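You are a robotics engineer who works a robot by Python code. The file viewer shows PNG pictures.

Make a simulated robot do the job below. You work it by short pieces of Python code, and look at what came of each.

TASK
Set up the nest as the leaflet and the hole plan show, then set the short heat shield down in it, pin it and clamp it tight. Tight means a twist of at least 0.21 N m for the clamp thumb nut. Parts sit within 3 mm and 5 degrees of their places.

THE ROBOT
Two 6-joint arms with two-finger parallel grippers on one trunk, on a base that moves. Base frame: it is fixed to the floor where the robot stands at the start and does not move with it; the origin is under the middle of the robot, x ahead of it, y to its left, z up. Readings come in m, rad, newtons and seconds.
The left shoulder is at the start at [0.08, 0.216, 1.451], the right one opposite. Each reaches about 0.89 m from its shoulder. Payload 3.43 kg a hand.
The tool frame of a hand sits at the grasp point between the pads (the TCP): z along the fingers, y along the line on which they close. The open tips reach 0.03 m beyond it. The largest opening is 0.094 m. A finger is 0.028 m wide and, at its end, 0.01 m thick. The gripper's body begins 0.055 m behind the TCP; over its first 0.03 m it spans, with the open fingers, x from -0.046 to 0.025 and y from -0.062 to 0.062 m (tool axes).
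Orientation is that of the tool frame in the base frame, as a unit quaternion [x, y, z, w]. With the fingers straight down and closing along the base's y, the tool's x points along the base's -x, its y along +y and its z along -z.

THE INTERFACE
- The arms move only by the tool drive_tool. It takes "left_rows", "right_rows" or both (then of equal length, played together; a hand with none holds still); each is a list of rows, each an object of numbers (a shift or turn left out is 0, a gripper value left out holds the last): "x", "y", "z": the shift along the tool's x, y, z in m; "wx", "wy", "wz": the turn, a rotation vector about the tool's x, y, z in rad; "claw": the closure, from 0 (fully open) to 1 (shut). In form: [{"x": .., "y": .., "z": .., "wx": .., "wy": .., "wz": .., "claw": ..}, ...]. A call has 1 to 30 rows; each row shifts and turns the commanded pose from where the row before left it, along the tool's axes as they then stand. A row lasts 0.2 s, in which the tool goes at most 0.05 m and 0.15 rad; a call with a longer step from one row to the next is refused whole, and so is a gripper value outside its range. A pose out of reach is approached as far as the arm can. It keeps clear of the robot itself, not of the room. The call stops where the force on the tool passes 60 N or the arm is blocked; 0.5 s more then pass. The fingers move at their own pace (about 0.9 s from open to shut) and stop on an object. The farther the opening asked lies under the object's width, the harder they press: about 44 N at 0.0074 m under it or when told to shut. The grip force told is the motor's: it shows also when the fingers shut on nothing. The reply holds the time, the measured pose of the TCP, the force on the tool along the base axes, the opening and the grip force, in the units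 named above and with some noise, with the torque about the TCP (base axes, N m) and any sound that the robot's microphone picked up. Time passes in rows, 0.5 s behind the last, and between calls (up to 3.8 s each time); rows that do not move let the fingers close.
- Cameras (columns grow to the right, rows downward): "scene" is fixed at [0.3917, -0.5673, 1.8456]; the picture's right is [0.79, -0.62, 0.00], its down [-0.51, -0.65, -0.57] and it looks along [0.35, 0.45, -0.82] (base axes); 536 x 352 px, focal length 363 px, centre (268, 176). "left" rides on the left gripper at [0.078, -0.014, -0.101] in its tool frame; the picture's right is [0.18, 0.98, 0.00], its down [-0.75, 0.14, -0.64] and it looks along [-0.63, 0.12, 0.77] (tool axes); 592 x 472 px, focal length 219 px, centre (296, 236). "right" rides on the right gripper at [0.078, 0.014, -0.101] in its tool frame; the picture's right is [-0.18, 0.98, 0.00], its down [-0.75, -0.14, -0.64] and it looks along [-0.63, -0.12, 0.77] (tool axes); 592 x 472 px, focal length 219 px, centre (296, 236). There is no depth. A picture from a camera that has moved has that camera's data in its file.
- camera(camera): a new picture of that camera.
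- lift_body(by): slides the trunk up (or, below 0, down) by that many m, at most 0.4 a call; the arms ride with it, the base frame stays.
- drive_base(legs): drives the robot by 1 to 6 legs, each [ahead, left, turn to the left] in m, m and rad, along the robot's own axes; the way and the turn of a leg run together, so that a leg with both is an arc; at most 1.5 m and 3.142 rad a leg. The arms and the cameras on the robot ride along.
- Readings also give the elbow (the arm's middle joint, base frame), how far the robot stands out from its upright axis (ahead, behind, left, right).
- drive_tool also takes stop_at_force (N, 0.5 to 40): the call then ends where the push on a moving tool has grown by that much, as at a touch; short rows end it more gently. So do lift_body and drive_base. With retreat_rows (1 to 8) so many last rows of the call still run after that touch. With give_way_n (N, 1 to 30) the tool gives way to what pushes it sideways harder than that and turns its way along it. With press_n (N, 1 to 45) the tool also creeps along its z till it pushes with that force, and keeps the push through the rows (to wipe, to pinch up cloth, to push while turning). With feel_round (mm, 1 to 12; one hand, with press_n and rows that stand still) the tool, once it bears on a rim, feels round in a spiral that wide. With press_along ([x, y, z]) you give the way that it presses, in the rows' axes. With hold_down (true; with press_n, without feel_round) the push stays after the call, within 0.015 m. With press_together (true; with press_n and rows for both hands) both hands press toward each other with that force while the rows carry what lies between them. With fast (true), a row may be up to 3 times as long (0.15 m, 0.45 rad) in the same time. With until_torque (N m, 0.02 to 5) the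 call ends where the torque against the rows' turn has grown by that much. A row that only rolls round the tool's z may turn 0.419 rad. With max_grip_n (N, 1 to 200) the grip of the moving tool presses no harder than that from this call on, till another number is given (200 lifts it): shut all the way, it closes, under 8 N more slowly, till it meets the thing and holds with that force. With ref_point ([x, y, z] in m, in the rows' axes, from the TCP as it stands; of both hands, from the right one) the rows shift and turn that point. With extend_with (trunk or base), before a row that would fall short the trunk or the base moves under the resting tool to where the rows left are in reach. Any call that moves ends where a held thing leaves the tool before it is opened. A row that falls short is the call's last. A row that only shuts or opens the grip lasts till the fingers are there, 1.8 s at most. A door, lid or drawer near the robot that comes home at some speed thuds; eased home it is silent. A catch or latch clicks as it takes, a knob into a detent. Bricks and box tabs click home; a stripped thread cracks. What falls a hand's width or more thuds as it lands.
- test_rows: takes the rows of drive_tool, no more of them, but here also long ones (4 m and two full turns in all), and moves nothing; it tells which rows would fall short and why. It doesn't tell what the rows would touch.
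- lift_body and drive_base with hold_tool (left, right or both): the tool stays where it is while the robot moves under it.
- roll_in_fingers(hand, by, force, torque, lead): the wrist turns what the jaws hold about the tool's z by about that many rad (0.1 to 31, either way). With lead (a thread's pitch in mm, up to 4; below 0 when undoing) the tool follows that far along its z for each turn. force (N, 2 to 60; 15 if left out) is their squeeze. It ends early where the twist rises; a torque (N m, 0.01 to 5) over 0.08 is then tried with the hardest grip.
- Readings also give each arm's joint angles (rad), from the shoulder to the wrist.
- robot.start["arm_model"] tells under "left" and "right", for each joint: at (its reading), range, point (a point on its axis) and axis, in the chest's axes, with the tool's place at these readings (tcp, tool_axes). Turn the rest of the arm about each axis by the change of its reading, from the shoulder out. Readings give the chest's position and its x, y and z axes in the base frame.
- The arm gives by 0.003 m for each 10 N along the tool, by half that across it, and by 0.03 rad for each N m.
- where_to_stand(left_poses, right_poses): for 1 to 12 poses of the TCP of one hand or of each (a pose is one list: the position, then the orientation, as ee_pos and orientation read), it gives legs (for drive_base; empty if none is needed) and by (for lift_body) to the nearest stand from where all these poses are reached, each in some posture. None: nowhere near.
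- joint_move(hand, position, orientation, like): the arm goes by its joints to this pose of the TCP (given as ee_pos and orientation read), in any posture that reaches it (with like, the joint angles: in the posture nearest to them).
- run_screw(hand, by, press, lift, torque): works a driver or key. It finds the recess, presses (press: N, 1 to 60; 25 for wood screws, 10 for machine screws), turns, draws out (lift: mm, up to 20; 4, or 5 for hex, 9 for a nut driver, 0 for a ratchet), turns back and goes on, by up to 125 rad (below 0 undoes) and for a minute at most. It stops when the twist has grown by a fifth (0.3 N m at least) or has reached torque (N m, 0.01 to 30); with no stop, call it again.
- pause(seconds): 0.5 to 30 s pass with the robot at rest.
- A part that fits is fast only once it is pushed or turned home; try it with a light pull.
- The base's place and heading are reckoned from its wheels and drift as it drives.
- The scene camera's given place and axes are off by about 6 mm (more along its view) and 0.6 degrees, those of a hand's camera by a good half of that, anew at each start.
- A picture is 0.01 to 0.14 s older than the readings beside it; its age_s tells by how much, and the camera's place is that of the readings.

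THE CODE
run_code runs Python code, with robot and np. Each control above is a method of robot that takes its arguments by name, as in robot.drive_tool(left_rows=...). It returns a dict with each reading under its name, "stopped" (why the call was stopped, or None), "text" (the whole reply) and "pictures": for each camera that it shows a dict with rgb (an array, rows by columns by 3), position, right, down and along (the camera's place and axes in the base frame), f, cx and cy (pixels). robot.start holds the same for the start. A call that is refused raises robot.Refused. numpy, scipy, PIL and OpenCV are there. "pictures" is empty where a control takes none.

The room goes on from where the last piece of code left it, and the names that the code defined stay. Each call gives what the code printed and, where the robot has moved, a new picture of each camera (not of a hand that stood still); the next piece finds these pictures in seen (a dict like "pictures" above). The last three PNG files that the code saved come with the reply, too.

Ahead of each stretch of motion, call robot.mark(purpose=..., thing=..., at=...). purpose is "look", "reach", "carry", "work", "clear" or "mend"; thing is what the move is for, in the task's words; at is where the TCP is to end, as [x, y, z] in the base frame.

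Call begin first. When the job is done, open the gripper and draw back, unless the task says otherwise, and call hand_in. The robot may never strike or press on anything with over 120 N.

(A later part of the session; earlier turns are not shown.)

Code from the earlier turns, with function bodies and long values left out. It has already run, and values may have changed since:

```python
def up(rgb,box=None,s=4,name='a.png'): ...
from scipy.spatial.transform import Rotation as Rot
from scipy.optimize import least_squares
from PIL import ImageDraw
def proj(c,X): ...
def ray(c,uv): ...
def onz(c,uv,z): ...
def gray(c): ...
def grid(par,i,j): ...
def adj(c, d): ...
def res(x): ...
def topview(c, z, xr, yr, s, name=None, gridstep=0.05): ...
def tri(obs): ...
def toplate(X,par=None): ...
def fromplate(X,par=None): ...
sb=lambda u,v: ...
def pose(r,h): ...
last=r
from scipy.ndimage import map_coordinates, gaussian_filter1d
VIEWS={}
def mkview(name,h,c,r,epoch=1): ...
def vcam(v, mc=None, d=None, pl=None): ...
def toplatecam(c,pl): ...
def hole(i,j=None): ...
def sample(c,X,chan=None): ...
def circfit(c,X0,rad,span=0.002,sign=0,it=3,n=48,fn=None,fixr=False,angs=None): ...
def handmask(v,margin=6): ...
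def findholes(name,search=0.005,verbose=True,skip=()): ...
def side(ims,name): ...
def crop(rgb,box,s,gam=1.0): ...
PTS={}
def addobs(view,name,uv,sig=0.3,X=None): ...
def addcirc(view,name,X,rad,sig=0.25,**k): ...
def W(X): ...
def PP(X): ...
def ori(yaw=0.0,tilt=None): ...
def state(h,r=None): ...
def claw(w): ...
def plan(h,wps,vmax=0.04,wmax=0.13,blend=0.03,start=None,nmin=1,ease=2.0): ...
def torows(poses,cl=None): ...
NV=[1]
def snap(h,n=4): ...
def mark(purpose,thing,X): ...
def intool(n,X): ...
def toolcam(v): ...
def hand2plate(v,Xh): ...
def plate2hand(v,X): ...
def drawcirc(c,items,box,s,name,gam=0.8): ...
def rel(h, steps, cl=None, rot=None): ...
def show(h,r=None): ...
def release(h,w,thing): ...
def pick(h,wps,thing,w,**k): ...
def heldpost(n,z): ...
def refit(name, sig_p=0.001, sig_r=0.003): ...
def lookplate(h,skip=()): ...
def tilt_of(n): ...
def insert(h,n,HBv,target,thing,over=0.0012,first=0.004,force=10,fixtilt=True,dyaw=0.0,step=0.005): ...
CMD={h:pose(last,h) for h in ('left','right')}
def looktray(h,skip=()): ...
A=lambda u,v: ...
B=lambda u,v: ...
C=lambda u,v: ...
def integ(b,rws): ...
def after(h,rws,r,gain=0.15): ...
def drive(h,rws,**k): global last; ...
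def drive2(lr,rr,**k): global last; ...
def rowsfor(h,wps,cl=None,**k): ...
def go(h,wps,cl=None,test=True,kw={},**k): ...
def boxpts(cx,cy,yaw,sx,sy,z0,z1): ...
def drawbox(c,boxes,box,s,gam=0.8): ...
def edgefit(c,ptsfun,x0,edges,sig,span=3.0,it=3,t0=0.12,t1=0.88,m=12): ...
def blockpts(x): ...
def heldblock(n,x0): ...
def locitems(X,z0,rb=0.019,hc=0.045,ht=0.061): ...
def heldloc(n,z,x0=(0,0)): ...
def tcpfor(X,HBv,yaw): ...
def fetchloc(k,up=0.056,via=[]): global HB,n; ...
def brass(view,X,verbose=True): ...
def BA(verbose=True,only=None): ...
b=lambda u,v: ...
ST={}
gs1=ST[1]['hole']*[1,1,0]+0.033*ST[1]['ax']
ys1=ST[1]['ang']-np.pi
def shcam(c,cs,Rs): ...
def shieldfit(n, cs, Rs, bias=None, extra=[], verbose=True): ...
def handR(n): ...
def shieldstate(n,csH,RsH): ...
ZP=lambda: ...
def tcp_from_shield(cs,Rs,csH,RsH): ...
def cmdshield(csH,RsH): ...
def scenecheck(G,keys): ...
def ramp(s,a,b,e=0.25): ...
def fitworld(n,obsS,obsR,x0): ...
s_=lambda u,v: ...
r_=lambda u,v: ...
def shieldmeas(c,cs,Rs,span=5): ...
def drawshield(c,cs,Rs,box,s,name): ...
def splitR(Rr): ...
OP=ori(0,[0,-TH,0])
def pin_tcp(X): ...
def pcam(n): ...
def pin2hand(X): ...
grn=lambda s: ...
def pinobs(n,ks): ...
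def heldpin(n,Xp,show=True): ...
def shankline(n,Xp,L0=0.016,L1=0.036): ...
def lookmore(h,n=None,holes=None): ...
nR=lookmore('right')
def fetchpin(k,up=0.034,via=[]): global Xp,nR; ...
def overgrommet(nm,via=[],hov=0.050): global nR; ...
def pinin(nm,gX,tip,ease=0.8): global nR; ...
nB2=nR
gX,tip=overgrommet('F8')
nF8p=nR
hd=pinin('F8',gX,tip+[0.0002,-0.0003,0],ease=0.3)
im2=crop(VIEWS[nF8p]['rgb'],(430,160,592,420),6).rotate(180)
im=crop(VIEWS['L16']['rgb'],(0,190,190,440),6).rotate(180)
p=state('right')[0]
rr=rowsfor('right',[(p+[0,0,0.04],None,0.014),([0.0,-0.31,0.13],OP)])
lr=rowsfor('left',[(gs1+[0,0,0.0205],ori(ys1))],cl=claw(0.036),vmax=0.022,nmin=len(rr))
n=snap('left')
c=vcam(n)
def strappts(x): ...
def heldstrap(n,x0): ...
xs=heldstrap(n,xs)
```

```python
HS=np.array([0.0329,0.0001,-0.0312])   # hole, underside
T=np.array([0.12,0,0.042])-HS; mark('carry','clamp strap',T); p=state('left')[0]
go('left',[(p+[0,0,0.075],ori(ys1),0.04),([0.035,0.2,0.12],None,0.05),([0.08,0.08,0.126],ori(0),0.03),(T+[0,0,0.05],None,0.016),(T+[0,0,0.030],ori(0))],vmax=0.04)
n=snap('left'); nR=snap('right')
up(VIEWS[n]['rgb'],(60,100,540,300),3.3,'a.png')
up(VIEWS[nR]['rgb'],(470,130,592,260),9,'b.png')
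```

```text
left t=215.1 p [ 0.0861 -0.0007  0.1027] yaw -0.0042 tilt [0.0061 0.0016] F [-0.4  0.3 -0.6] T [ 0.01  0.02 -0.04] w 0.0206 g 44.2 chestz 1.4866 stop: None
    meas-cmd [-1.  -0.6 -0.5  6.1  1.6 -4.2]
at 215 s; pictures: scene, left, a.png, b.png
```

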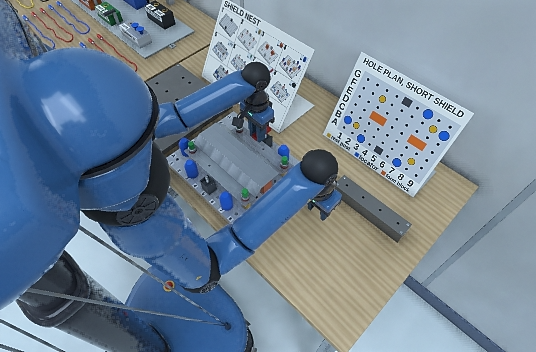

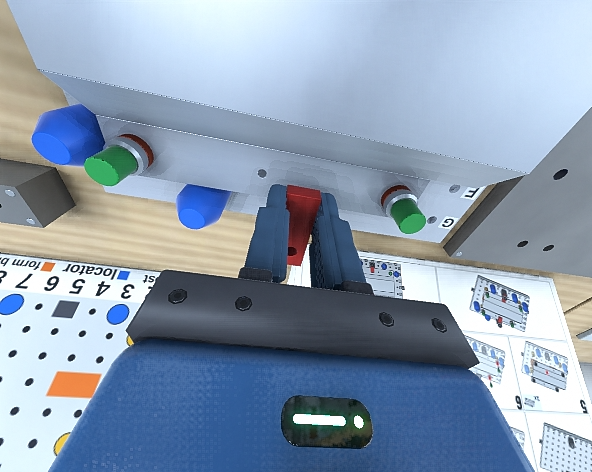

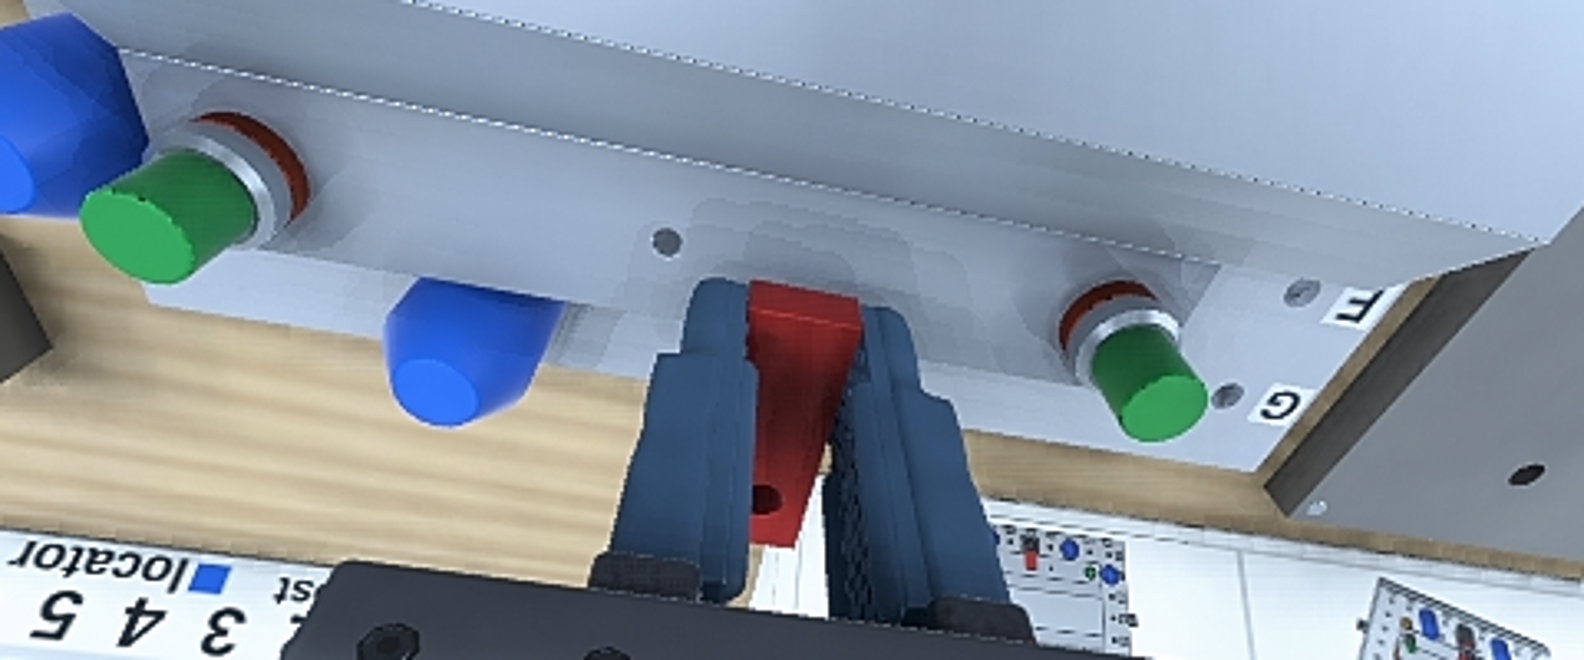

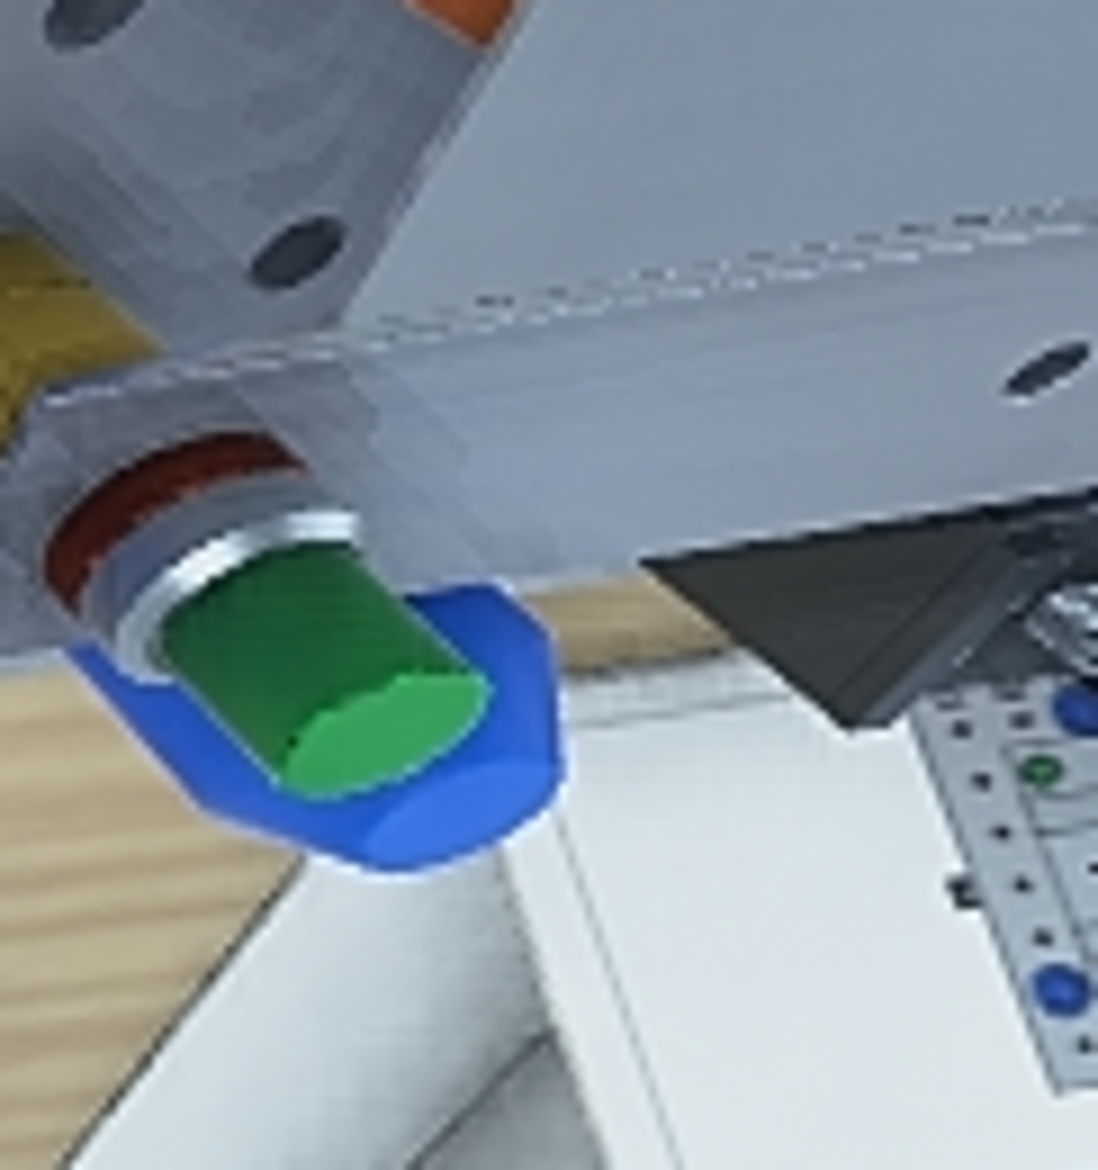

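```python
LM={'pF3':(hole('F3')+[0,0,0.0785],0.0085),'pF8':(hole('F8')+[0,0,0.0785],0.0085),'pB2':(hole('B2')+[0,0,0.0785],0.0085),'pB8':(hole('B8')+[0,0,0.0785],0.0085),
    'shF':(np.array([0.08,-0.03,0.042]),0.003),'shB':(np.array([-0.08,0.04,0.042]),0.003)}
for nm in ['A3','A7','B1','G7','F9']: LM['top'+nm]=(hole(nm)+[0,0,0.0612],0.0097)
for k in LM: PTS.setdefault(k,LM[k][0].copy())
def addlm(n,skip=(),verbose=True):
    c=vcam(n); got=[]
    for k,(X0,rad) in LM.items():
        X=PTS[k]; uv=proj(c,X)
        if k in skip or (X-c['position'])@c['along']<0.03 or not(10<uv[0]<582 and 10<uv[1]<460): continue
        col=sample(c,X[None])[0]
        if k[0]=='p' and not grn(col)>25: continue
        if k[0]=='t' and not col[2]>col[0]+90: continue
        f=circfit(c,X,rad,span=0.002,sign=1 if k[0]=='s' else 0)
        if f is None or f['rms']>0.00075 or abs(f['r']-rad)>0.0006 or np.linalg.norm(f['X']-X)>0.003 or f['con']<1.5: continue
        addobs(n,k,f['uv'],0.35 if k[0]!='t' else 0.6); got.append(k)
        if verbose: print('  ',n,k,f['X'],round(f['r'],4),round(f['rms'],5))
    return got
VS=[nB2,'R57',nF8p,nR,n]
for v in [nR,n]: lookmore(VIEWS[v]['h'],v)
for v in VS: addlm(v,skip={nB2:['pB2'],'R57':['pB2'],nF8p:['pF8']}.get(v,[]))
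def miniBA(VS):
    ks=list(LM); x=np.r_[np.concatenate([VIEWS[v]['d'] for v in VS]),np.concatenate([PTS[k] for k in ks])]
    def res(x):
        pt=dict(PTS); o=[]
        for i,k in enumerate(ks): pt[k]=x[6*len(VS)+3*i:][:3]; o.append((pt[k]-LM[k][0])/[0.0004,0.0004,0.002])
        for grp in 'pst':
            z=[pt[k][2] for k in ks if k[0]==grp]; o.append((np.array(z[1:])-z[0])/0.0001)
        for i,v in enumerate(VS):
            d=x[6*i:6*i+6]; c=vcam(v,d=d); o.append(d/np.array([.0009]*3+[.0015]*3))
            for k,uv,s in VIEWS[v]['obs']: o.append((proj(c,hole(*k[1:]) if k[0]=='h' else pt[k[1]])-uv)/s)
        return np.concatenate(o)
    r=least_squares(res,x,loss='soft_l1',f_scale=2,x_scale=0.001); x=r.x
    for i,v in enumerate(VS): VIEWS[v]['d']=x[6*i:6*i+6]; print(v,x[6*i:6*i+6])
    for i,k in enumerate(ks): PTS[k]=x[6*len(VS)+3*i:][:3]; print(k,PTS[k])
    print('rms',np.sqrt(np.mean(r.fun**2)))
miniBA(VS)
print('hole',hand2plate(n,HS),tilt_of(n)); xs2=heldstrap(n,xs)
```

```text
R63 refit 3 [-0.0008  0.0001  0.0002  0.0004  0.0012  0.0001] rms 0.24
R63 refit 3 [-0.0008  0.0001  0.0002  0.0004  0.0012  0.0001] rms 0.24
['C9', 'D9', 'E9']
L62 refit 2 [-0.0003  0.     -0.0003  0.      0.0001  0.0029] rms 0.54
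L62 refit 2 [-0.0003  0.     -0.0003  0.      0.0001  0.0029] rms 0.54
['F1', 'screwFR']
   R56 pB8 [-0.0795 -0.1194  0.0785] 0.0089 0.0006
   R56 shB [-0.0803  0.041   0.042 ] 0.0032 0.00013
   R56 topA3 [-0.1204  0.0802  0.0612] 0.0098 0.00021
   R56 topA7 [-0.1201 -0.0795  0.0612] 0.0098 0.00043
   R56 topB1 [-0.0799  0.1598  0.0612] 0.01 0.00056
   R57 shB [-0.0794  0.041   0.042 ] 0.0032 0.00014
   R57 topA3 [-0.1203  0.0805  0.0612] 0.0099 0.00048
   R57 topB1 [-0.0801  0.1598  0.0612] 0.0099 0.00051
   R59 pF3 [0.0804 0.0798 0.0785] 0.009 0.00072
   R59 shF [ 0.08   -0.0298  0.042 ] 0.0032 0.00013
   R59 topG7 [ 0.1192 -0.0795  0.0612] 0.0099 0.00047
   R59 topF9 [ 0.0794 -0.1598  0.0612] 0.01 0.00042
   R63 pF8 [ 0.08   -0.1196  0.0785] 0.009 0.00047
   R63 topG7 [ 0.119  -0.0802  0.0612] 0.0101 0.00074
   R63 topF9 [ 0.0791 -0.1601  0.0612] 0.0098 0.00057
   L62 pF3 [0.081  0.0795 0.0785] 0.0088 0.00044
   L62 pF8 [ 0.0805 -0.1204  0.0785] 0.0089 0.00039
   L62 shF [ 0.0805 -0.0303  0.042 ] 0.0033 0.00014
   L62 topG7 [ 0.1201 -0.0799  0.0612] 0.0099 0.00046
   L62 topF9 [ 0.0803 -0.16    0.0612] 0.0099 0.00043
R56 [-0.0016  0.0001  0.0003 -0.0003  0.0004 -0.0006]
R57 [ 0.0004 -0.0003 -0.0008  0.0007 -0.0005 -0.0001]
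R59 [-0.0006 -0.001   0.     -0.0003  0.0004 -0.0002]
R63 [-0.001   0.0001  0.0001  0.0003  0.0007 -0.0004]
L62 [-0.0007  0.0004 -0.0005 -0.0004 -0.0004  0.0008]
pF3 [0.0805 0.0797 0.0786]
pF8 [ 0.0799 -0.1199  0.0786]
pB2 [-0.08    0.12    0.0786]
pB8 [-0.0796 -0.1198  0.0786]
shF [ 0.0801 -0.0299  0.0419]
shB [-0.0797  0.0407  0.0419]
topA3 [-0.1201  0.0801  0.0608]
topA7 [-0.1201 -0.0801  0.0608]
topB1 [-0.0799  0.1599  0.0608]
topG7 [ 0.1198 -0.0798  0.0608]
topF9 [ 0.0798 -0.1599  0.0608]
rms 0.4672472688705428
hole [ 0.1183 -0.0001  0.071 ] (np.float64(-0.0016918820617744044), array([ 0.0045,  0.0018, -0.    ]))
hole [ 0.033   0.0009 -0.0192] 0.004060143469580174 0.0006396123257203012
at 215 s; pictures: a.png
```

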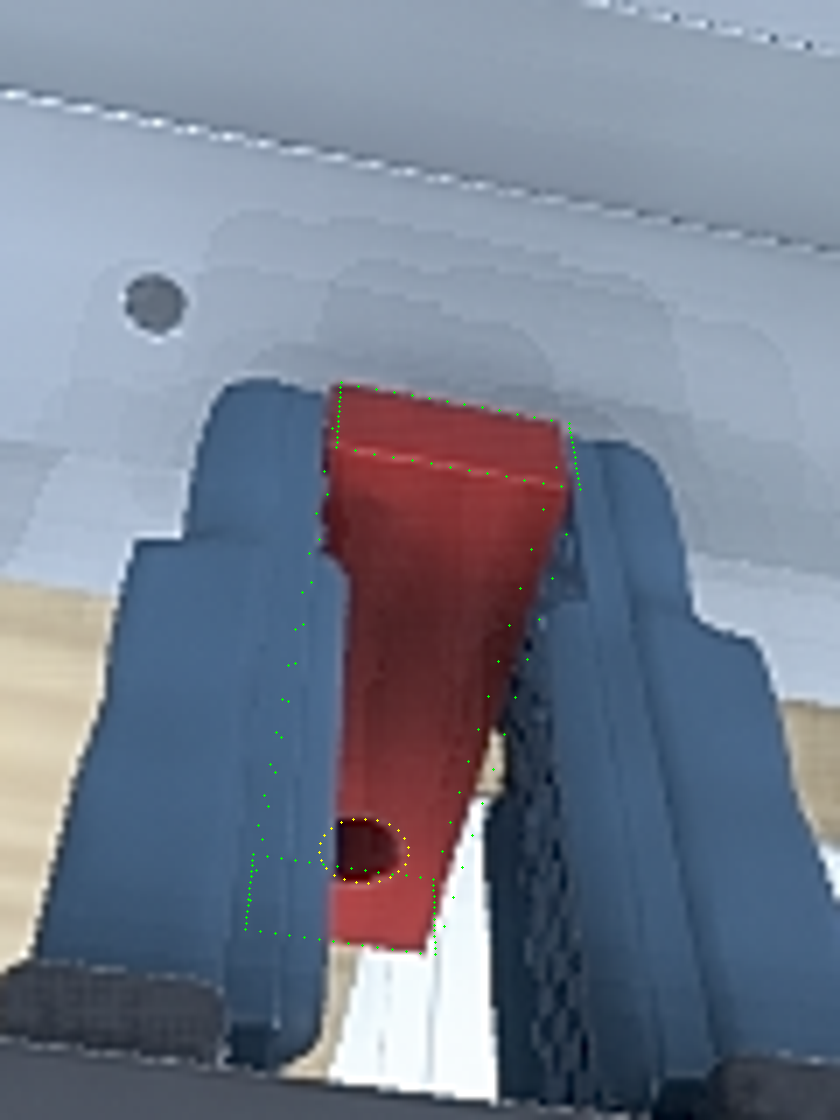

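```python
r=insert('left',n,HS,np.array([0.12,0,0.042]),'clamp strap',first=0.002,fixtilt=False,over=0.0012,force=6,step=0.0045)
n=lookmore('left'); addlm(n,verbose=False); refit(n); print('hole',hand2plate(n,HS),tilt_of(n)); xs2=heldstrap(n,xs)
nR=snap('right'); up(VIEWS[nR]['rgb'],(520,160,592,240),12,'b.png')
```

```text
bottom at [ 0.1183 -0.0001  0.071 ] delta [ 0.0017  0.0001 -0.029 ] tilt [ 0.0045  0.0018 -0.    ] yaw -0.0016918820617744044
left t=217.3 p [ 0.0893 -0.0003  0.0782] yaw -0.0042 tilt [ 0.006  -0.0004] F [-0.1  0.9  1.4] T [-0.02  0.    0.  ] w 0.0206 g 43.4 chestz 1.4865 stop: stopped in row 9 (left hand): the force on the tool changed by as much as was asked; the commanded pose now lies on the row's line, as far along as the tool got
    ["stopped in row 9 (left hand): the force on the tool changed by as much as was asked; the commanded pose now lies on the row's line, as far along as the tool got"]
    meas-cmd [ 0.6 -0.1  5.3  5.1 -0.6 -3.6]
[]
L64 refit 3 [-0.0012 -0.0005 -0.0011 -0.0002  0.0006  0.0005] rms 0.31
hole [ 0.1209 -0.0005  0.0459] (np.float64(-0.0027159720898582273), array([ 0.0045,  0.002 , -0.    ]))
hole [ 0.0353 -0.     -0.0192] 0.0036285859145933717 0.0008637353921527712
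at 217 s; pictures: scene, left, a.png, b.png
```

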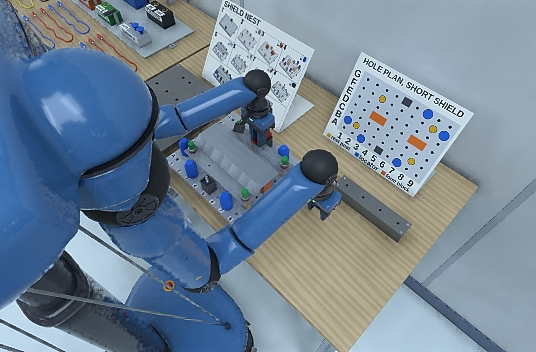

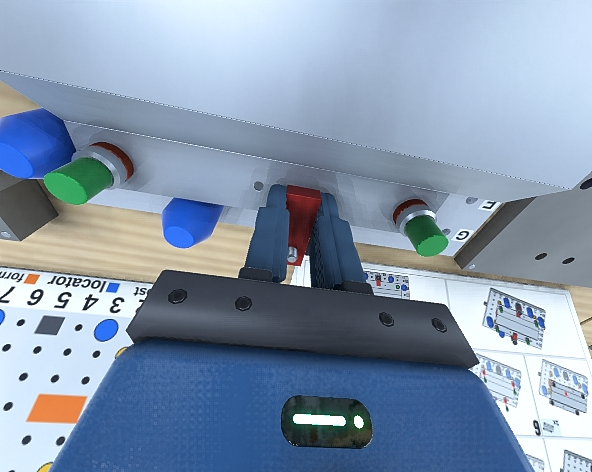

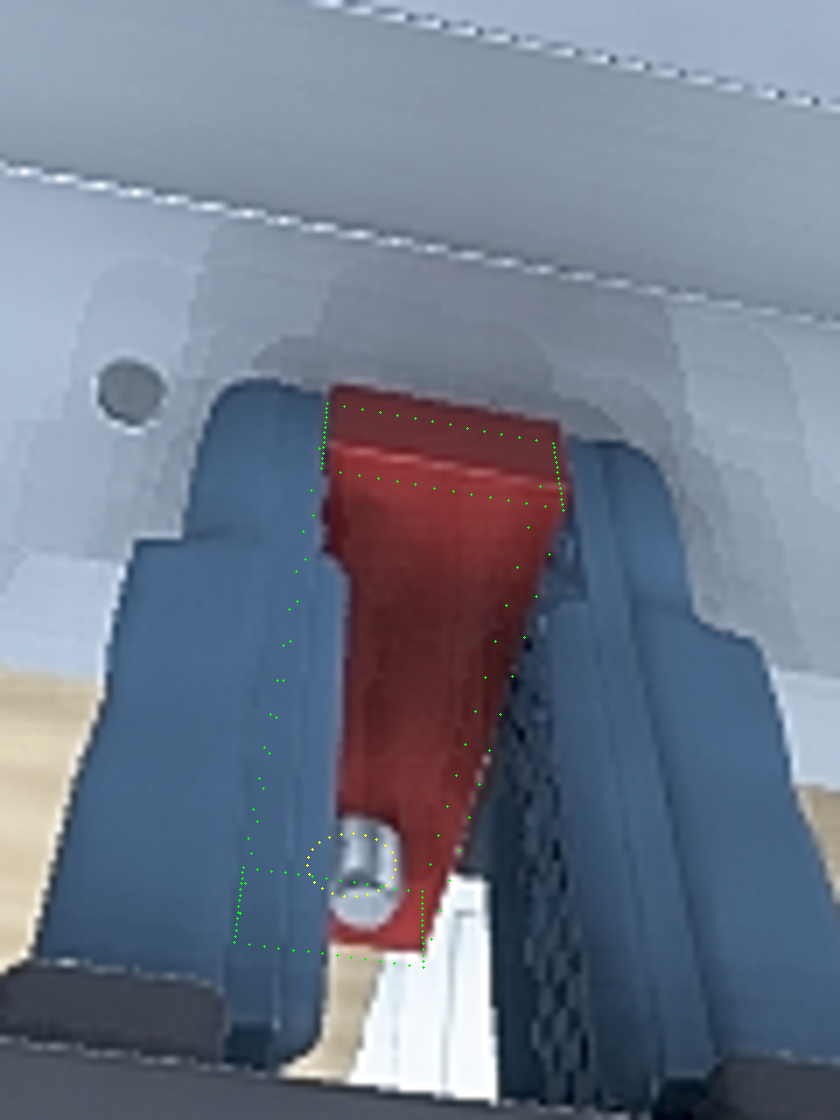

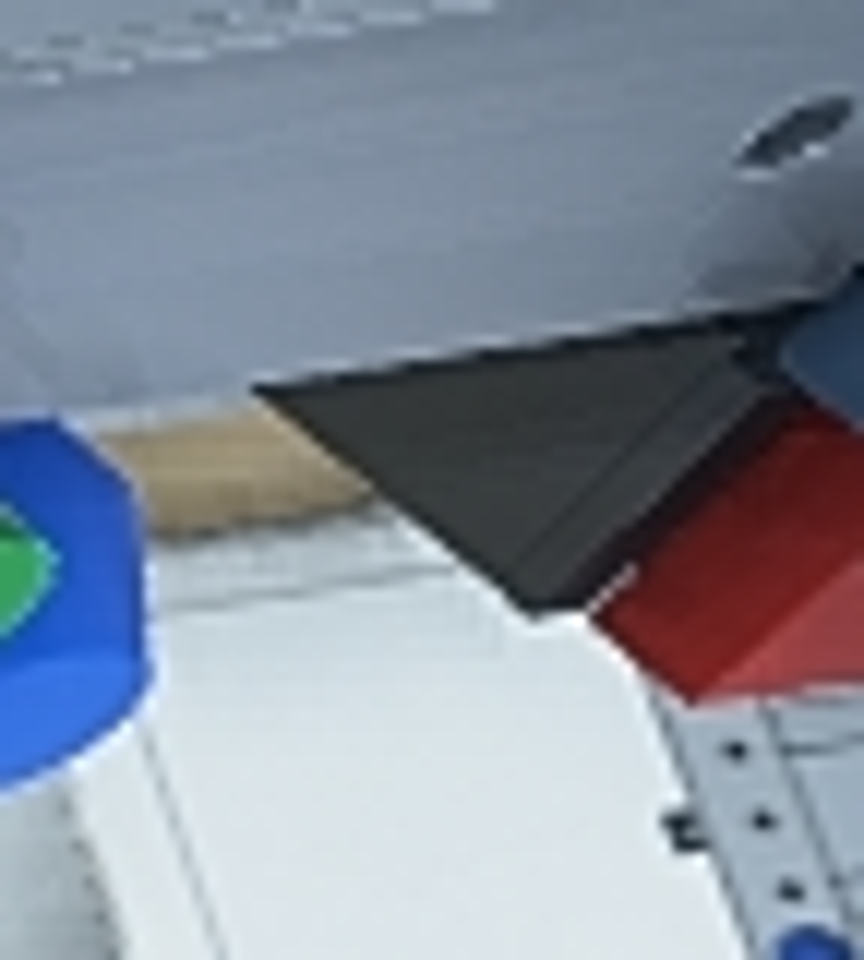

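```python
tc=toolcam(n); Xs=plate2hand(n,[0.12,0,0.066]); print('stud pred in hand',Xs)
f=circfit(tc,Xs,0.0036,span=0.0012,fixr=True,angs=np.radians(np.linspace(-100,100,24)),fn=lambda s:s[...,2],sign=-1); print('stud',f['X'],f['rms'])
red=lambda s:s[...,0]-s[...,2]
for nm,v in [('hover','L62'),('now',n)]:
    t2=toolcam(v)
    for x in [-0.013,-0.005,0.005,0.02,0.035,0.043]:
        yy=np.linspace(-0.016,0.016,321); s=red(sample(t2,np.stack([x+0*yy,yy,-0.0192+0*yy],1))); gr=gaussian_filter1d(s,5,order=1)
        print(nm,x,round(yy[gr.argmax()],5),round(yy[gr.argmin()],5))
side([drawcirc(tc,[(f['X'],0.004),(np.array([0.0329,0,-0.0192]),0.0048)],(275,235,315,275),20,None),crop(VIEWS['L62']['rgb'],(275,235,315,275),20)],'a.png')
lookmore('right',nR); addlm(nR,verbose=False); refit(nR)
cR=vcam(nR)
for nm,uv,z in [('cheek outer top far',(535,620),0.045),('strap bottom corner',(590,618),0.046),('strap top corner',(692,706),0.058)]:
    d=ray(cR,np.array([520+uv[0]/12,160+uv[1]/12])); t=(0.135-cR['position'][0])/d[0]; print(nm,cR['position']+t*d,onz(cR,np.array([520+uv[0]/12,160+uv[1]/12]),z))
```

```text
stud pred in hand [ 0.0319  0.0007 -0.0111]
stud [ 0.0324  0.001  -0.0111] 0.00025473503457635346
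hover -0.013 -0.0107 0.0111
hover -0.005 -0.0096 0.0106
hover 0.005 -0.0059 0.0108
hover 0.02 -0.004 0.0131
hover 0.035 -0.0018 0.0104
hover 0.043 -0.0012 0.0105
now -0.013 -0.0107 0.0111
now -0.005 -0.0096 0.0105
now 0.005 -0.0059 0.0109
now 0.02 -0.004 0.011
now 0.035 0.0054 0.0106
now 0.043 0.0054 0.0105
R65 refit 3 [-0.0008  0.      0.0002  0.0003  0.001   0.    ] rms 0.22
R65 refit 3 [-0.0008  0.      0.0002  0.0003  0.001   0.    ] rms 0.22
['C9', 'D9', 'E9']
R65 refit 6 [-0.0008  0.      0.0001  0.0005  0.0016 -0.0006] rms 0.23
cheek outer top far [ 0.135  -0.0161  0.0456] [ 0.1358 -0.0151  0.045 ]
strap bottom corner [ 0.135  -0.0119  0.0463] [ 0.1355 -0.0114  0.046 ]
strap top corner [ 0.135  -0.0125  0.0581] [ 0.1352 -0.0123  0.058 ]
at 217 s; pictures: a.png
```

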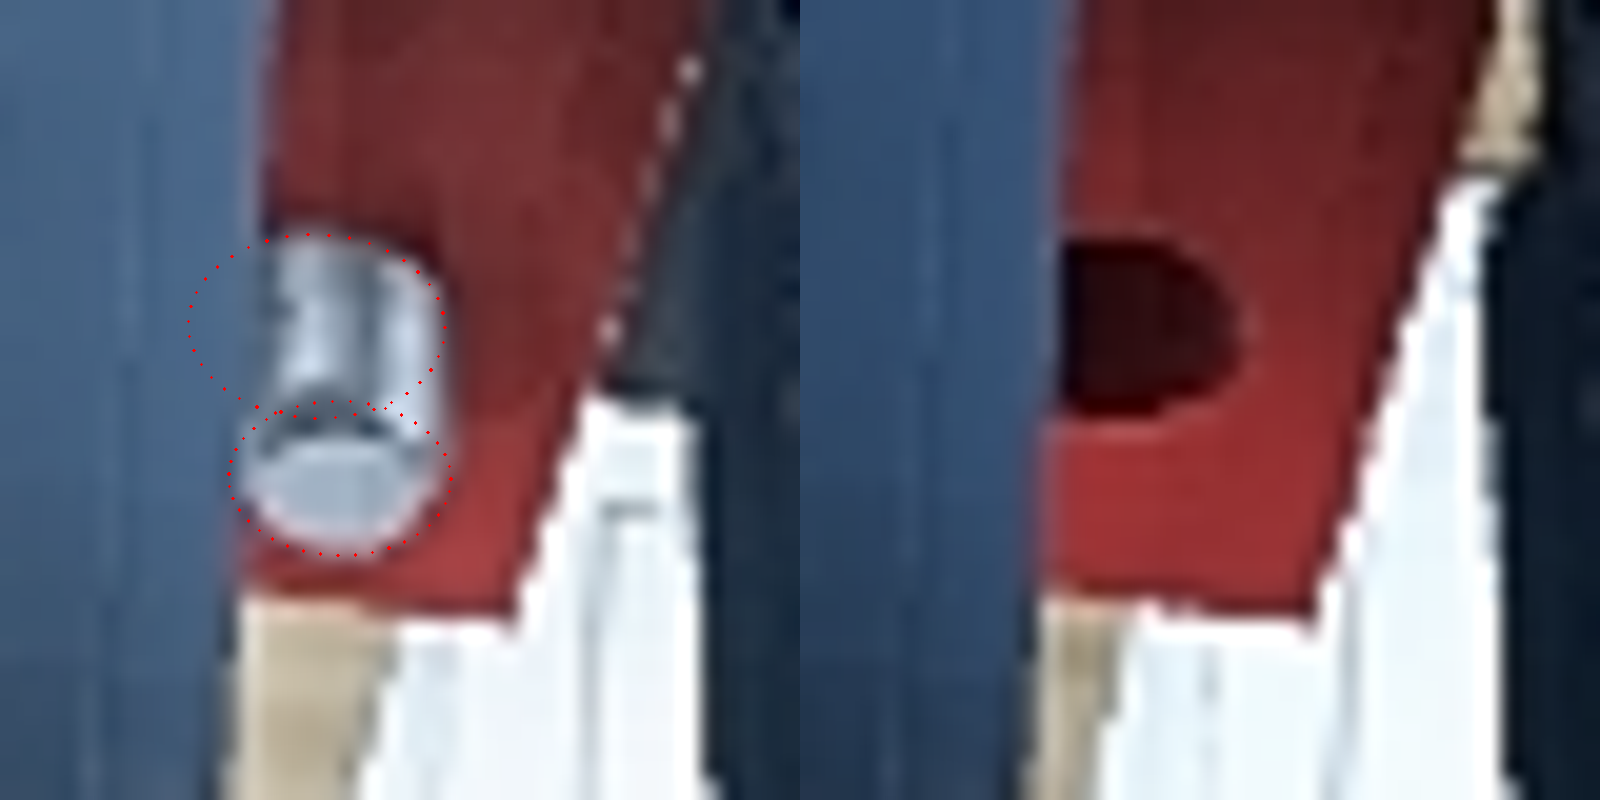

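```python
mark('work','clamp strap',np.array([0.12,0,0.042])-HS)
r=drive('left',rel('left',[(-0.0003,0.0009,0.0,0,0,0.012),(0,0,-0.0015),(0,0,-0.002),(0,0,-0.0018),(0,0,0),(0,0,0)]),stop_at_force=6)
n=lookmore('left'); addlm(n,verbose=False); refit(n); print('hole',hand2plate(n,HS),tilt_of(n))
tc=toolcam(n); Xs=plate2hand(n,[0.12,0,0.066]); print('stud pred in hand',Xs)
f=circfit(tc,Xs,0.0036,span=0.0012,fixr=True,angs=np.radians(np.linspace(-100,100,24)),fn=lambda s:s[...,2],sign=-1); print('stud',f['X'],f['rms'])
nR=snap('right'); up(VIEWS[nR]['rgb'],(520,160,592,240),12,'b.png')
```

```text
left t=218.8 p [ 0.0882 -0.0005  0.0763] yaw 0.0058 tilt [ 0.002  -0.0001] F [-2.3 -0.2 -0.4] T [0.02 0.1  0.  ] w 0.0206 g 44.4 chestz 1.4854 stop: stopped in row 5 (left hand): the force on the tool changed by as much as was asked; the commanded pose now lies on the row's line, as far along as the tool got
    ["stopped in row 5 (left hand): the force on the tool changed by as much as was asked; the commanded pose now lies on the row's line, as far along as the tool got"]
    meas-cmd [-0.8 -1.   3.4  0.3 -0.3 -5. ]
[]
L66 refit 4 [-0.0005  0.0005 -0.0001  0.0001 -0.0003  0.0016] rms 0.24
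hole [0.1206 0.0004 0.045 ] (np.float64(0.007420294706599862), array([ 0.001 , -0.0002,  0.    ]))
stud pred in hand [ 0.0323 -0.0003 -0.0102]
stud [ 0.0323  0.0003 -0.0102] 0.00041035739369978087
at 219 s; pictures: scene, b.png
```

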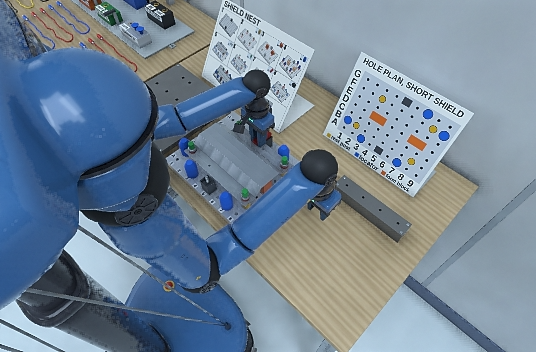

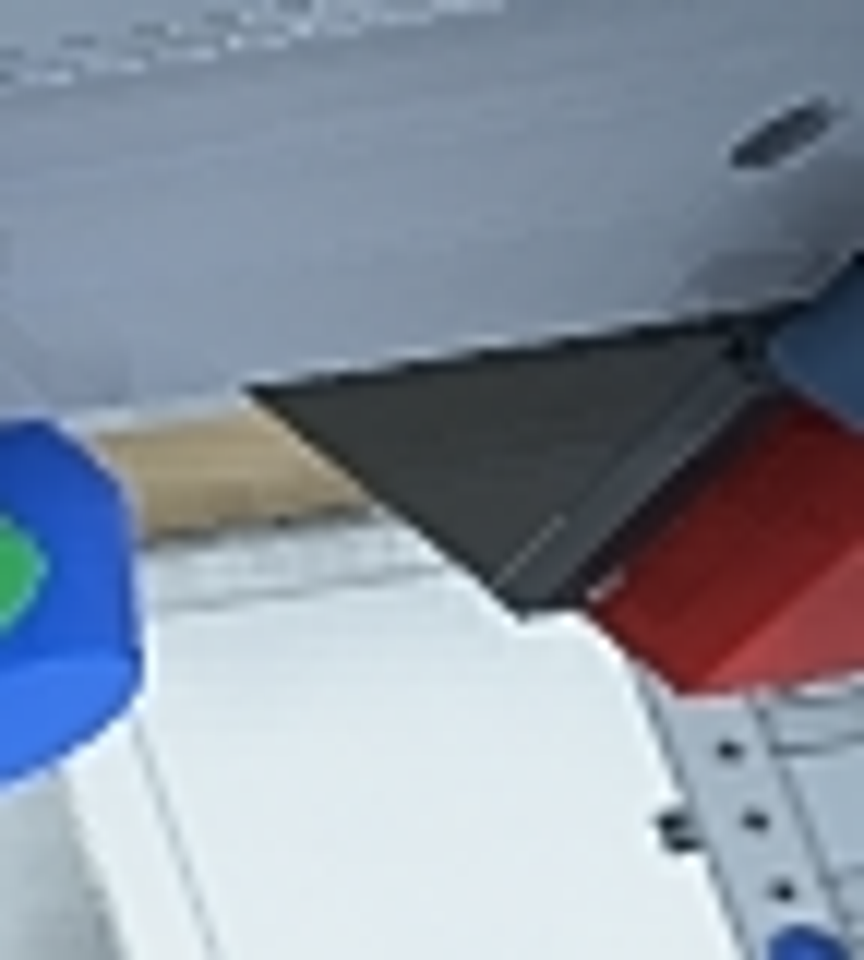

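```python
r=drive('left',rel('left',[(0,0.0005,0),(0,0.0004,0),(0,0.0003,0)]+[(0,0,0)]*4),press_n=4)
n=lookmore('left'); addlm(n,verbose=False); refit(n); print('hole',hand2plate(n,HS),tilt_of(n))
tc=toolcam(n); Xs=plate2hand(n,[0.12,0,0.066]); print('stud pred in hand',Xs)
f=circfit(tc,Xs,0.0036,span=0.0012,fixr=True,angs=np.radians(np.linspace(-100,100,24)),fn=lambda s:s[...,2],sign=-1); print('stud',f['X'],f['rms'])
nR=snap('right'); up(VIEWS[nR]['rgb'],(520,160,592,240),12,'b.png'); up(VIEWS[n]['rgb'],(240,160,360,290),7,'a.png')
```

```text
left t=220.4 p [0.0869 0.0002 0.0722] yaw 0.0038 tilt [-0.0021 -0.0019] F [-2.  -1.3  4. ] T [-0.06  0.18  0.  ] w 0.0206 g 44.1 chestz 1.4855 stop: None
    meas-cmd [-1.3 -0.5 -4.1 -3.8 -2.  -6.3]
[]
L68 refit 4 [ 0.0009  0.0008  0.0007  0.     -0.0002  0.0014] rms 0.29
hole [0.1208 0.001  0.0418] (np.float64(0.005482498668520315), array([-0.0035, -0.0004, -0.    ]))
stud pred in hand [ 0.0321 -0.001  -0.007 ]
stud [ 0.0324 -0.0004 -0.007 ] 0.0006234596568697192
at 220 s; pictures: scene, left, b.png, a.png
```

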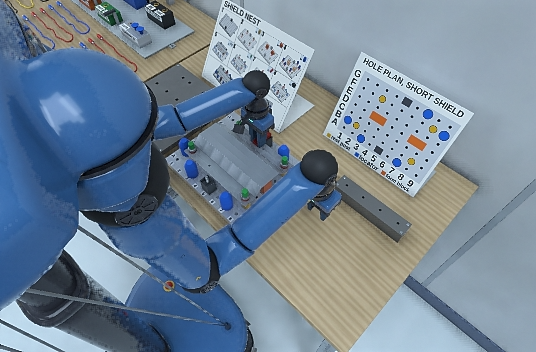

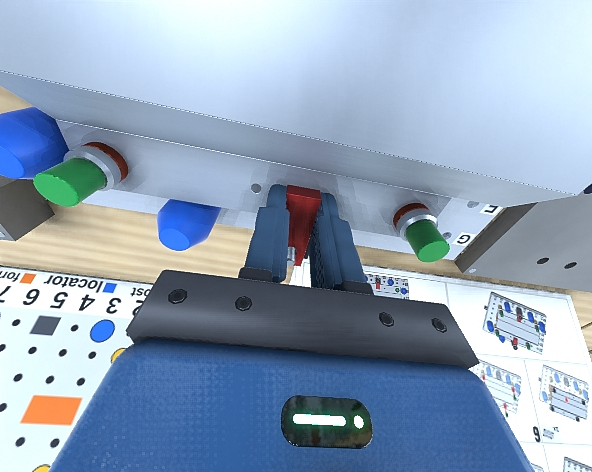

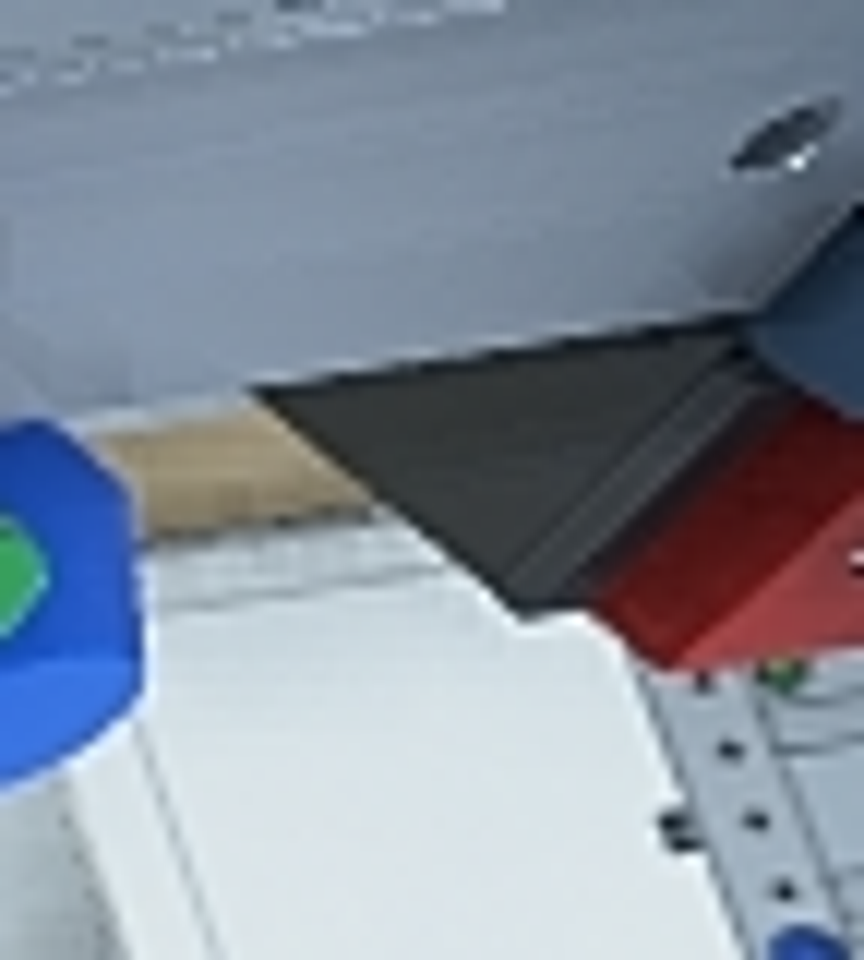

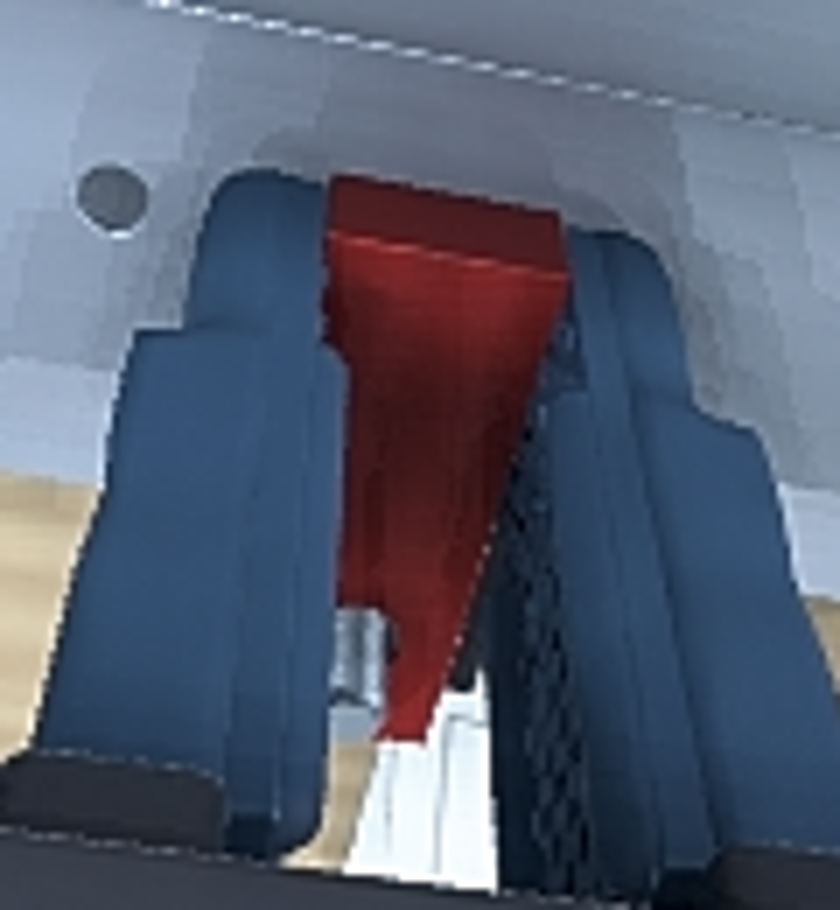

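```python
release('left',0.036,'clamp strap'); CMD['left']=pose(last,'left')
gs2=ST[2]['hole']*[1,1,0]+0.033*ST[2]['ax']; ys2=ST[2]['ang']
p=state('left')[0]
pick('left',[(p+[0,0,0.05],ori(0),0.02),([0.03,0.17,0.12],None,0.05),(gs2+[0,0,0.075],ori(ys2),0.03),(gs2+[0,0,0.021],ori(ys2))],'clamp strap',0.036,vmax=0.04)
n=looktray('left',skip=['strap2','strap1'])
xs=np.r_[plate2hand(n,ST[2]['hole']),0,0,0]; print(xs); xs=heldstrap(n,xs)
```

```text
left t=221.8 p [0.0872 0.0001 0.0718] yaw 0.0038 tilt [-0.002   0.0001] F [-0.8  1.1  0.6] T [ 0.04 -0.01 -0.02] w 0.0356 g 0.0 chestz 1.4872 stop: None
    meas-cmd [-1.  -0.6 -4.5 -3.7 -0.1 -6.3]
left t=225.8 p [-0.065   0.3765  0.0191] yaw 1.5116 tilt [-0.0005 -0.0056] F [ 0.4 -0.2  0.1] T [-0.01 -0.02  0.03] w 0.0356 g 0.1 chestz 1.4873 stop: None
    meas-cmd [ 1.4  1.1 -1.9 -0.5 -5.6 -0.2]
left t=226.8 p [-0.0653  0.376   0.0209] yaw 1.5116 tilt [ 0.0023 -0.0059] F [-0.1  1.   0.6] T [ 0.01 -0.02 -0.02] w 0.0206 g 44.8 chestz 1.4872 stop: None
    meas-cmd [ 0.8  0.5  0.2  2.4 -5.  -0.2]
Traceback (most recent call last):
  File "code25", line 23, in looktray
    findholes(n,0.004,False,skip=list(PLACED)); refit(n); return n
                                                ~~~~~^^^
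  File "code23", line 5, in refit
    r=least_squares(lambda d:np.r_[((proj(vcam(v,d=d),X)-UV)/sg[:,None]).ravel(),d/np.array([sig_p]*3+[sig_r]*3)],v['d'],loss='soft_l1',f_scale=2,x_scale=0.001)
  File "code23", line 5, in <lambda>
    r=least_squares(lambda d:np.r_[((proj(vcam(v,d=d),X)-UV)/sg[:,None]).ravel(),d/np.array([sig_p]*3+[sig_r]*3)],v['d'],loss='soft_l1',f_scale=2,x_scale=0.001)
                                     ~~~~^^^^^^^^^^^^^^^
  File "code3", line 7, in proj
    d=np.asarray(X,float)-c['position']; z=d@c['along']
      ~~~~~~~~~~~~~~~~~~~^~~~~~~~~~~~~~
ValueError: operands could not be broadcast together with shapes (0,) (3,)
at 227 s; pictures: scene, left
```

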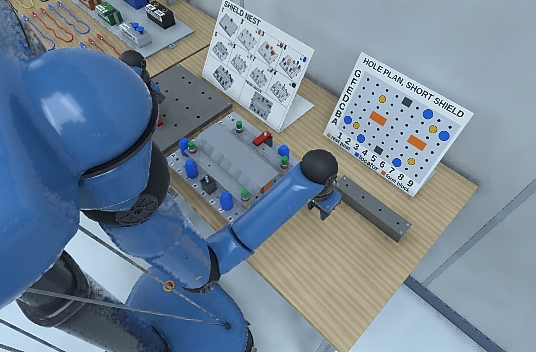

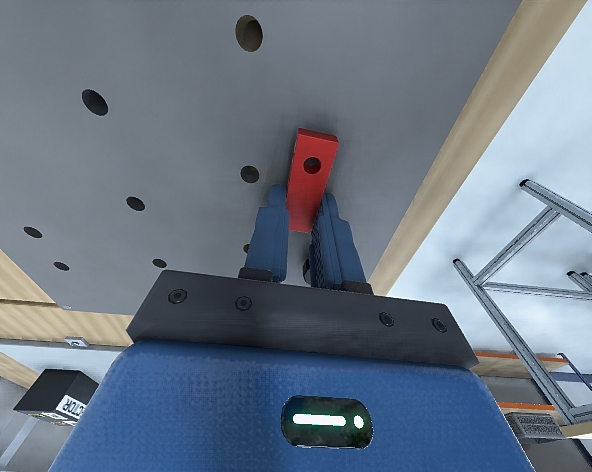

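```python
n='L%d'%NV[0]; c=vcam(n)
for k,X in enumerate([[-0.0301,0.2921,-0.0122],[-0.030,0.358,-0.0122],[0.0503,0.3286,-0.0122],[0.0501,0.3908,-0.0122]]):
    f=circfit(c,X,0.0048,span=0.003,sign=1); print(f['X']-X,f['r'],f['rms'])
    PTS['th%d'%k]=np.array(X); addobs(n,'th%d'%k,f['uv'],0.5)
refit(n)
xs=np.r_[plate2hand(n,ST[2]['hole']),0,0,0]; print(xs); xs=heldstrap(n,xs)
def strapyaw(n,z):
    t2=toolcam(n); o=[]
    for x in np.linspace(-0.045,-0.02,6):
        yy=np.linspace(-0.016,0.016,321); s=red(sample(t2,np.stack([x+0*yy,yy,z+0*yy],1))); gr=gaussian_filter1d(s,5,order=1); o.append((x,yy[gr.argmax()],yy[gr.argmin()]))
    o=np.array(o); print(o.T); return o
o=strapyaw(n,xs[2])
HS=np.array([xs[0],xs[1],xs[2]-0.012])
T=np.array([-0.12,0,0.042])-HS; mark('carry','clamp strap',T); p=state('left')[0]; print(T)
wps=[(p+[0,0,0.08],ori(ys2),0.04),([-0.01,0.17,0.112],ori(0.5),0.05),([-0.03,0.05,0.112],ori(0),0.03),(T+[0,0,0.035],None,0.003),(T+[0,0,0.030],ori(0))]
rws=rowsfor('left',wps,vmax=0.04); print(len(rws),robot.test_rows(left_rows=rws)['text'])
```

```text
[-0.0006 -0.0003  0.    ] 0.005995197943199333 5.430328468421291e-05
[-0.0007  0.0003  0.    ] 0.005951279726745066 8.806905499765853e-05
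[-0.0003  0.0005  0.    ] 0.005959299300133158 6.0851058249371984e-05
[-0.0002  0.0008  0.    ] 0.005920548439052842 0.00012368246621154453
L70 refit 4 [ 0.0009  0.0003 -0.0007 -0.0003 -0.0002 -0.0031] rms 0.64
[-0.034   0.0019 -0.0203  0.      0.      0.    ]
hole [-0.0341  0.0004 -0.0203] 0.004909096782646862 6.875398235956451e-05
[[-0.045  -0.04   -0.035  -0.03   -0.025  -0.02  ]
 [-0.0106 -0.0107 -0.0108 -0.0109 -0.0107 -0.0109]
 [ 0.0113  0.0113  0.0112  0.0112  0.0111  0.0112]]
[-0.0859 -0.0004  0.0743]
20 every row is in reach
at 227 s; pictures: scene, a.png
```

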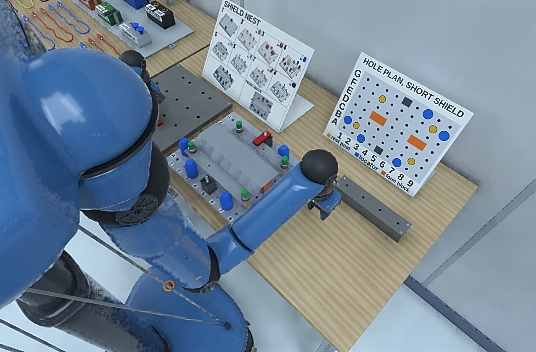

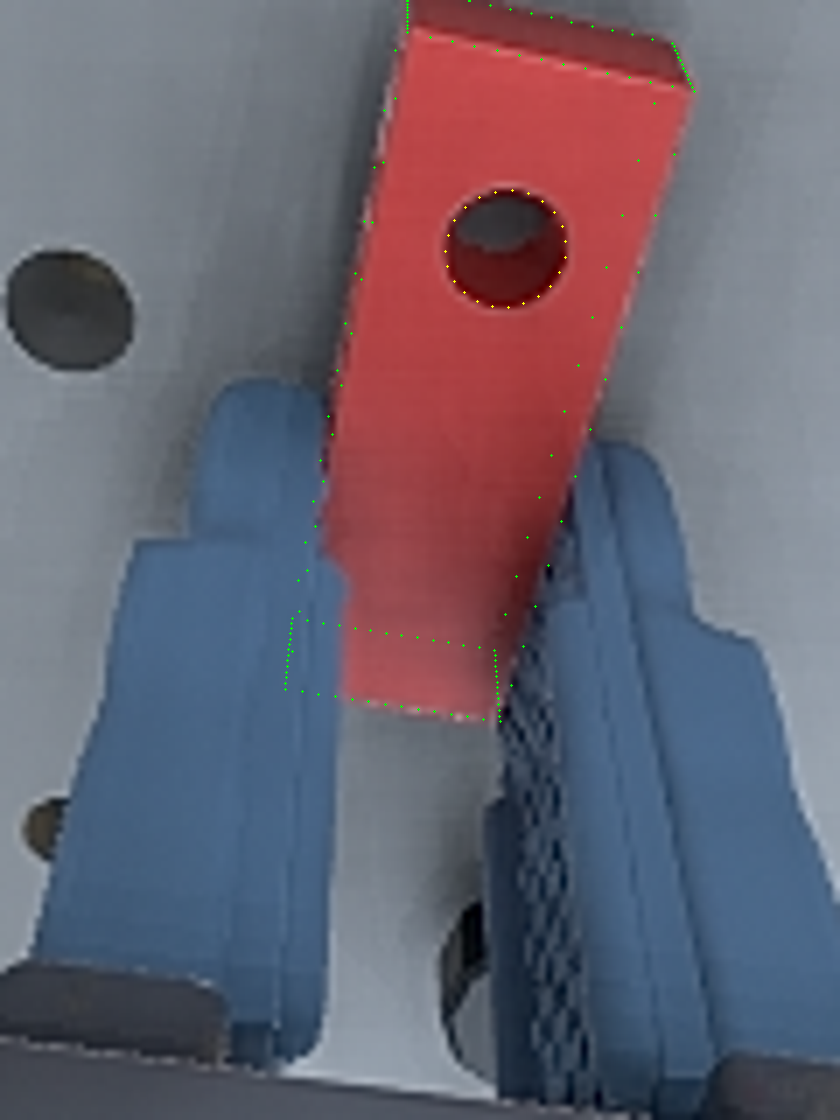

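```python
wps=[(p+[0,0,0.08],ori(ys2),0.04),([0.018,0.18,0.117],ori(0.55),0.05),([0.005,0.055,0.117],ori(0),0.035),(T+[0,0,0.035],None,0.003),(T+[0,0,0.030],ori(0))]
go('left',wps,vmax=0.04)
n=lookmore('left'); addlm(n); refit(n); xs2=heldstrap(n,xs); HS=np.array([xs2[0],xs2[1],xs2[2]-0.012]); print('hole',hand2plate(n,HS),tilt_of(n))
c=vcam(n)
im=drawbox(c,[boxpts(-0.12,0,0,0.030,0.034,0.041,0.045),boxpts(-0.12,0,0,0.030,0.0234,0.041,0.045)],(250,70,380,210),8); im.save('b.png')
```

```text
left t=231.3 p [-0.0862 -0.0024  0.1035] yaw -0.0002 tilt [ 0.0039 -0.0022] F [-0.6 -0.3 -0.8] T [-0.01 -0.02 -0.02] w 0.0206 g 44.0 chestz 1.4872 stop: None
    meas-cmd [-0.3 -2.  -0.8  3.9 -2.2 -0.2]
L71 refit 5 [ 0.001   0.0011 -0.0005  0.0004 -0.0011  0.0005] rms 0.1
L71 refit 5 [ 0.001   0.0011 -0.0005  0.0004 -0.0011  0.0005] rms 0.1
['A1', 'A4', 'A6', 'A9', 'screwR']
   L71 pB2 [-0.079   0.1204  0.0786] 0.0088 0.0006
   L71 pB8 [-0.0799 -0.1196  0.0786] 0.0089 0.00045
   L71 shB [-0.0794  0.0407  0.0419] 0.0033 0.00025
   L71 topA3 [-0.1204  0.0805  0.0608] 0.0099 0.00042
   L71 topA7 [-0.1198 -0.0801  0.0608] 0.0098 0.00043
   L71 topB1 [-0.0798  0.1599  0.0608] 0.0098 0.00054
   L71 topF9 [ 0.08   -0.1602  0.0608] 0.0099 0.00068
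L71 refit 12 [ 0.0009  0.0011 -0.0005  0.     -0.0017  0.0009] rms 0.72
hole [-0.0341  0.0003 -0.0203] 0.004874226020779329 0.0002459970572962708
hole [-0.1192 -0.0011  0.0706] (np.float64(0.0010616165525702127), array([ 0.003, -0.002,  0.   ]))
at 231 s; pictures: scene, left, a.png, b.png
```

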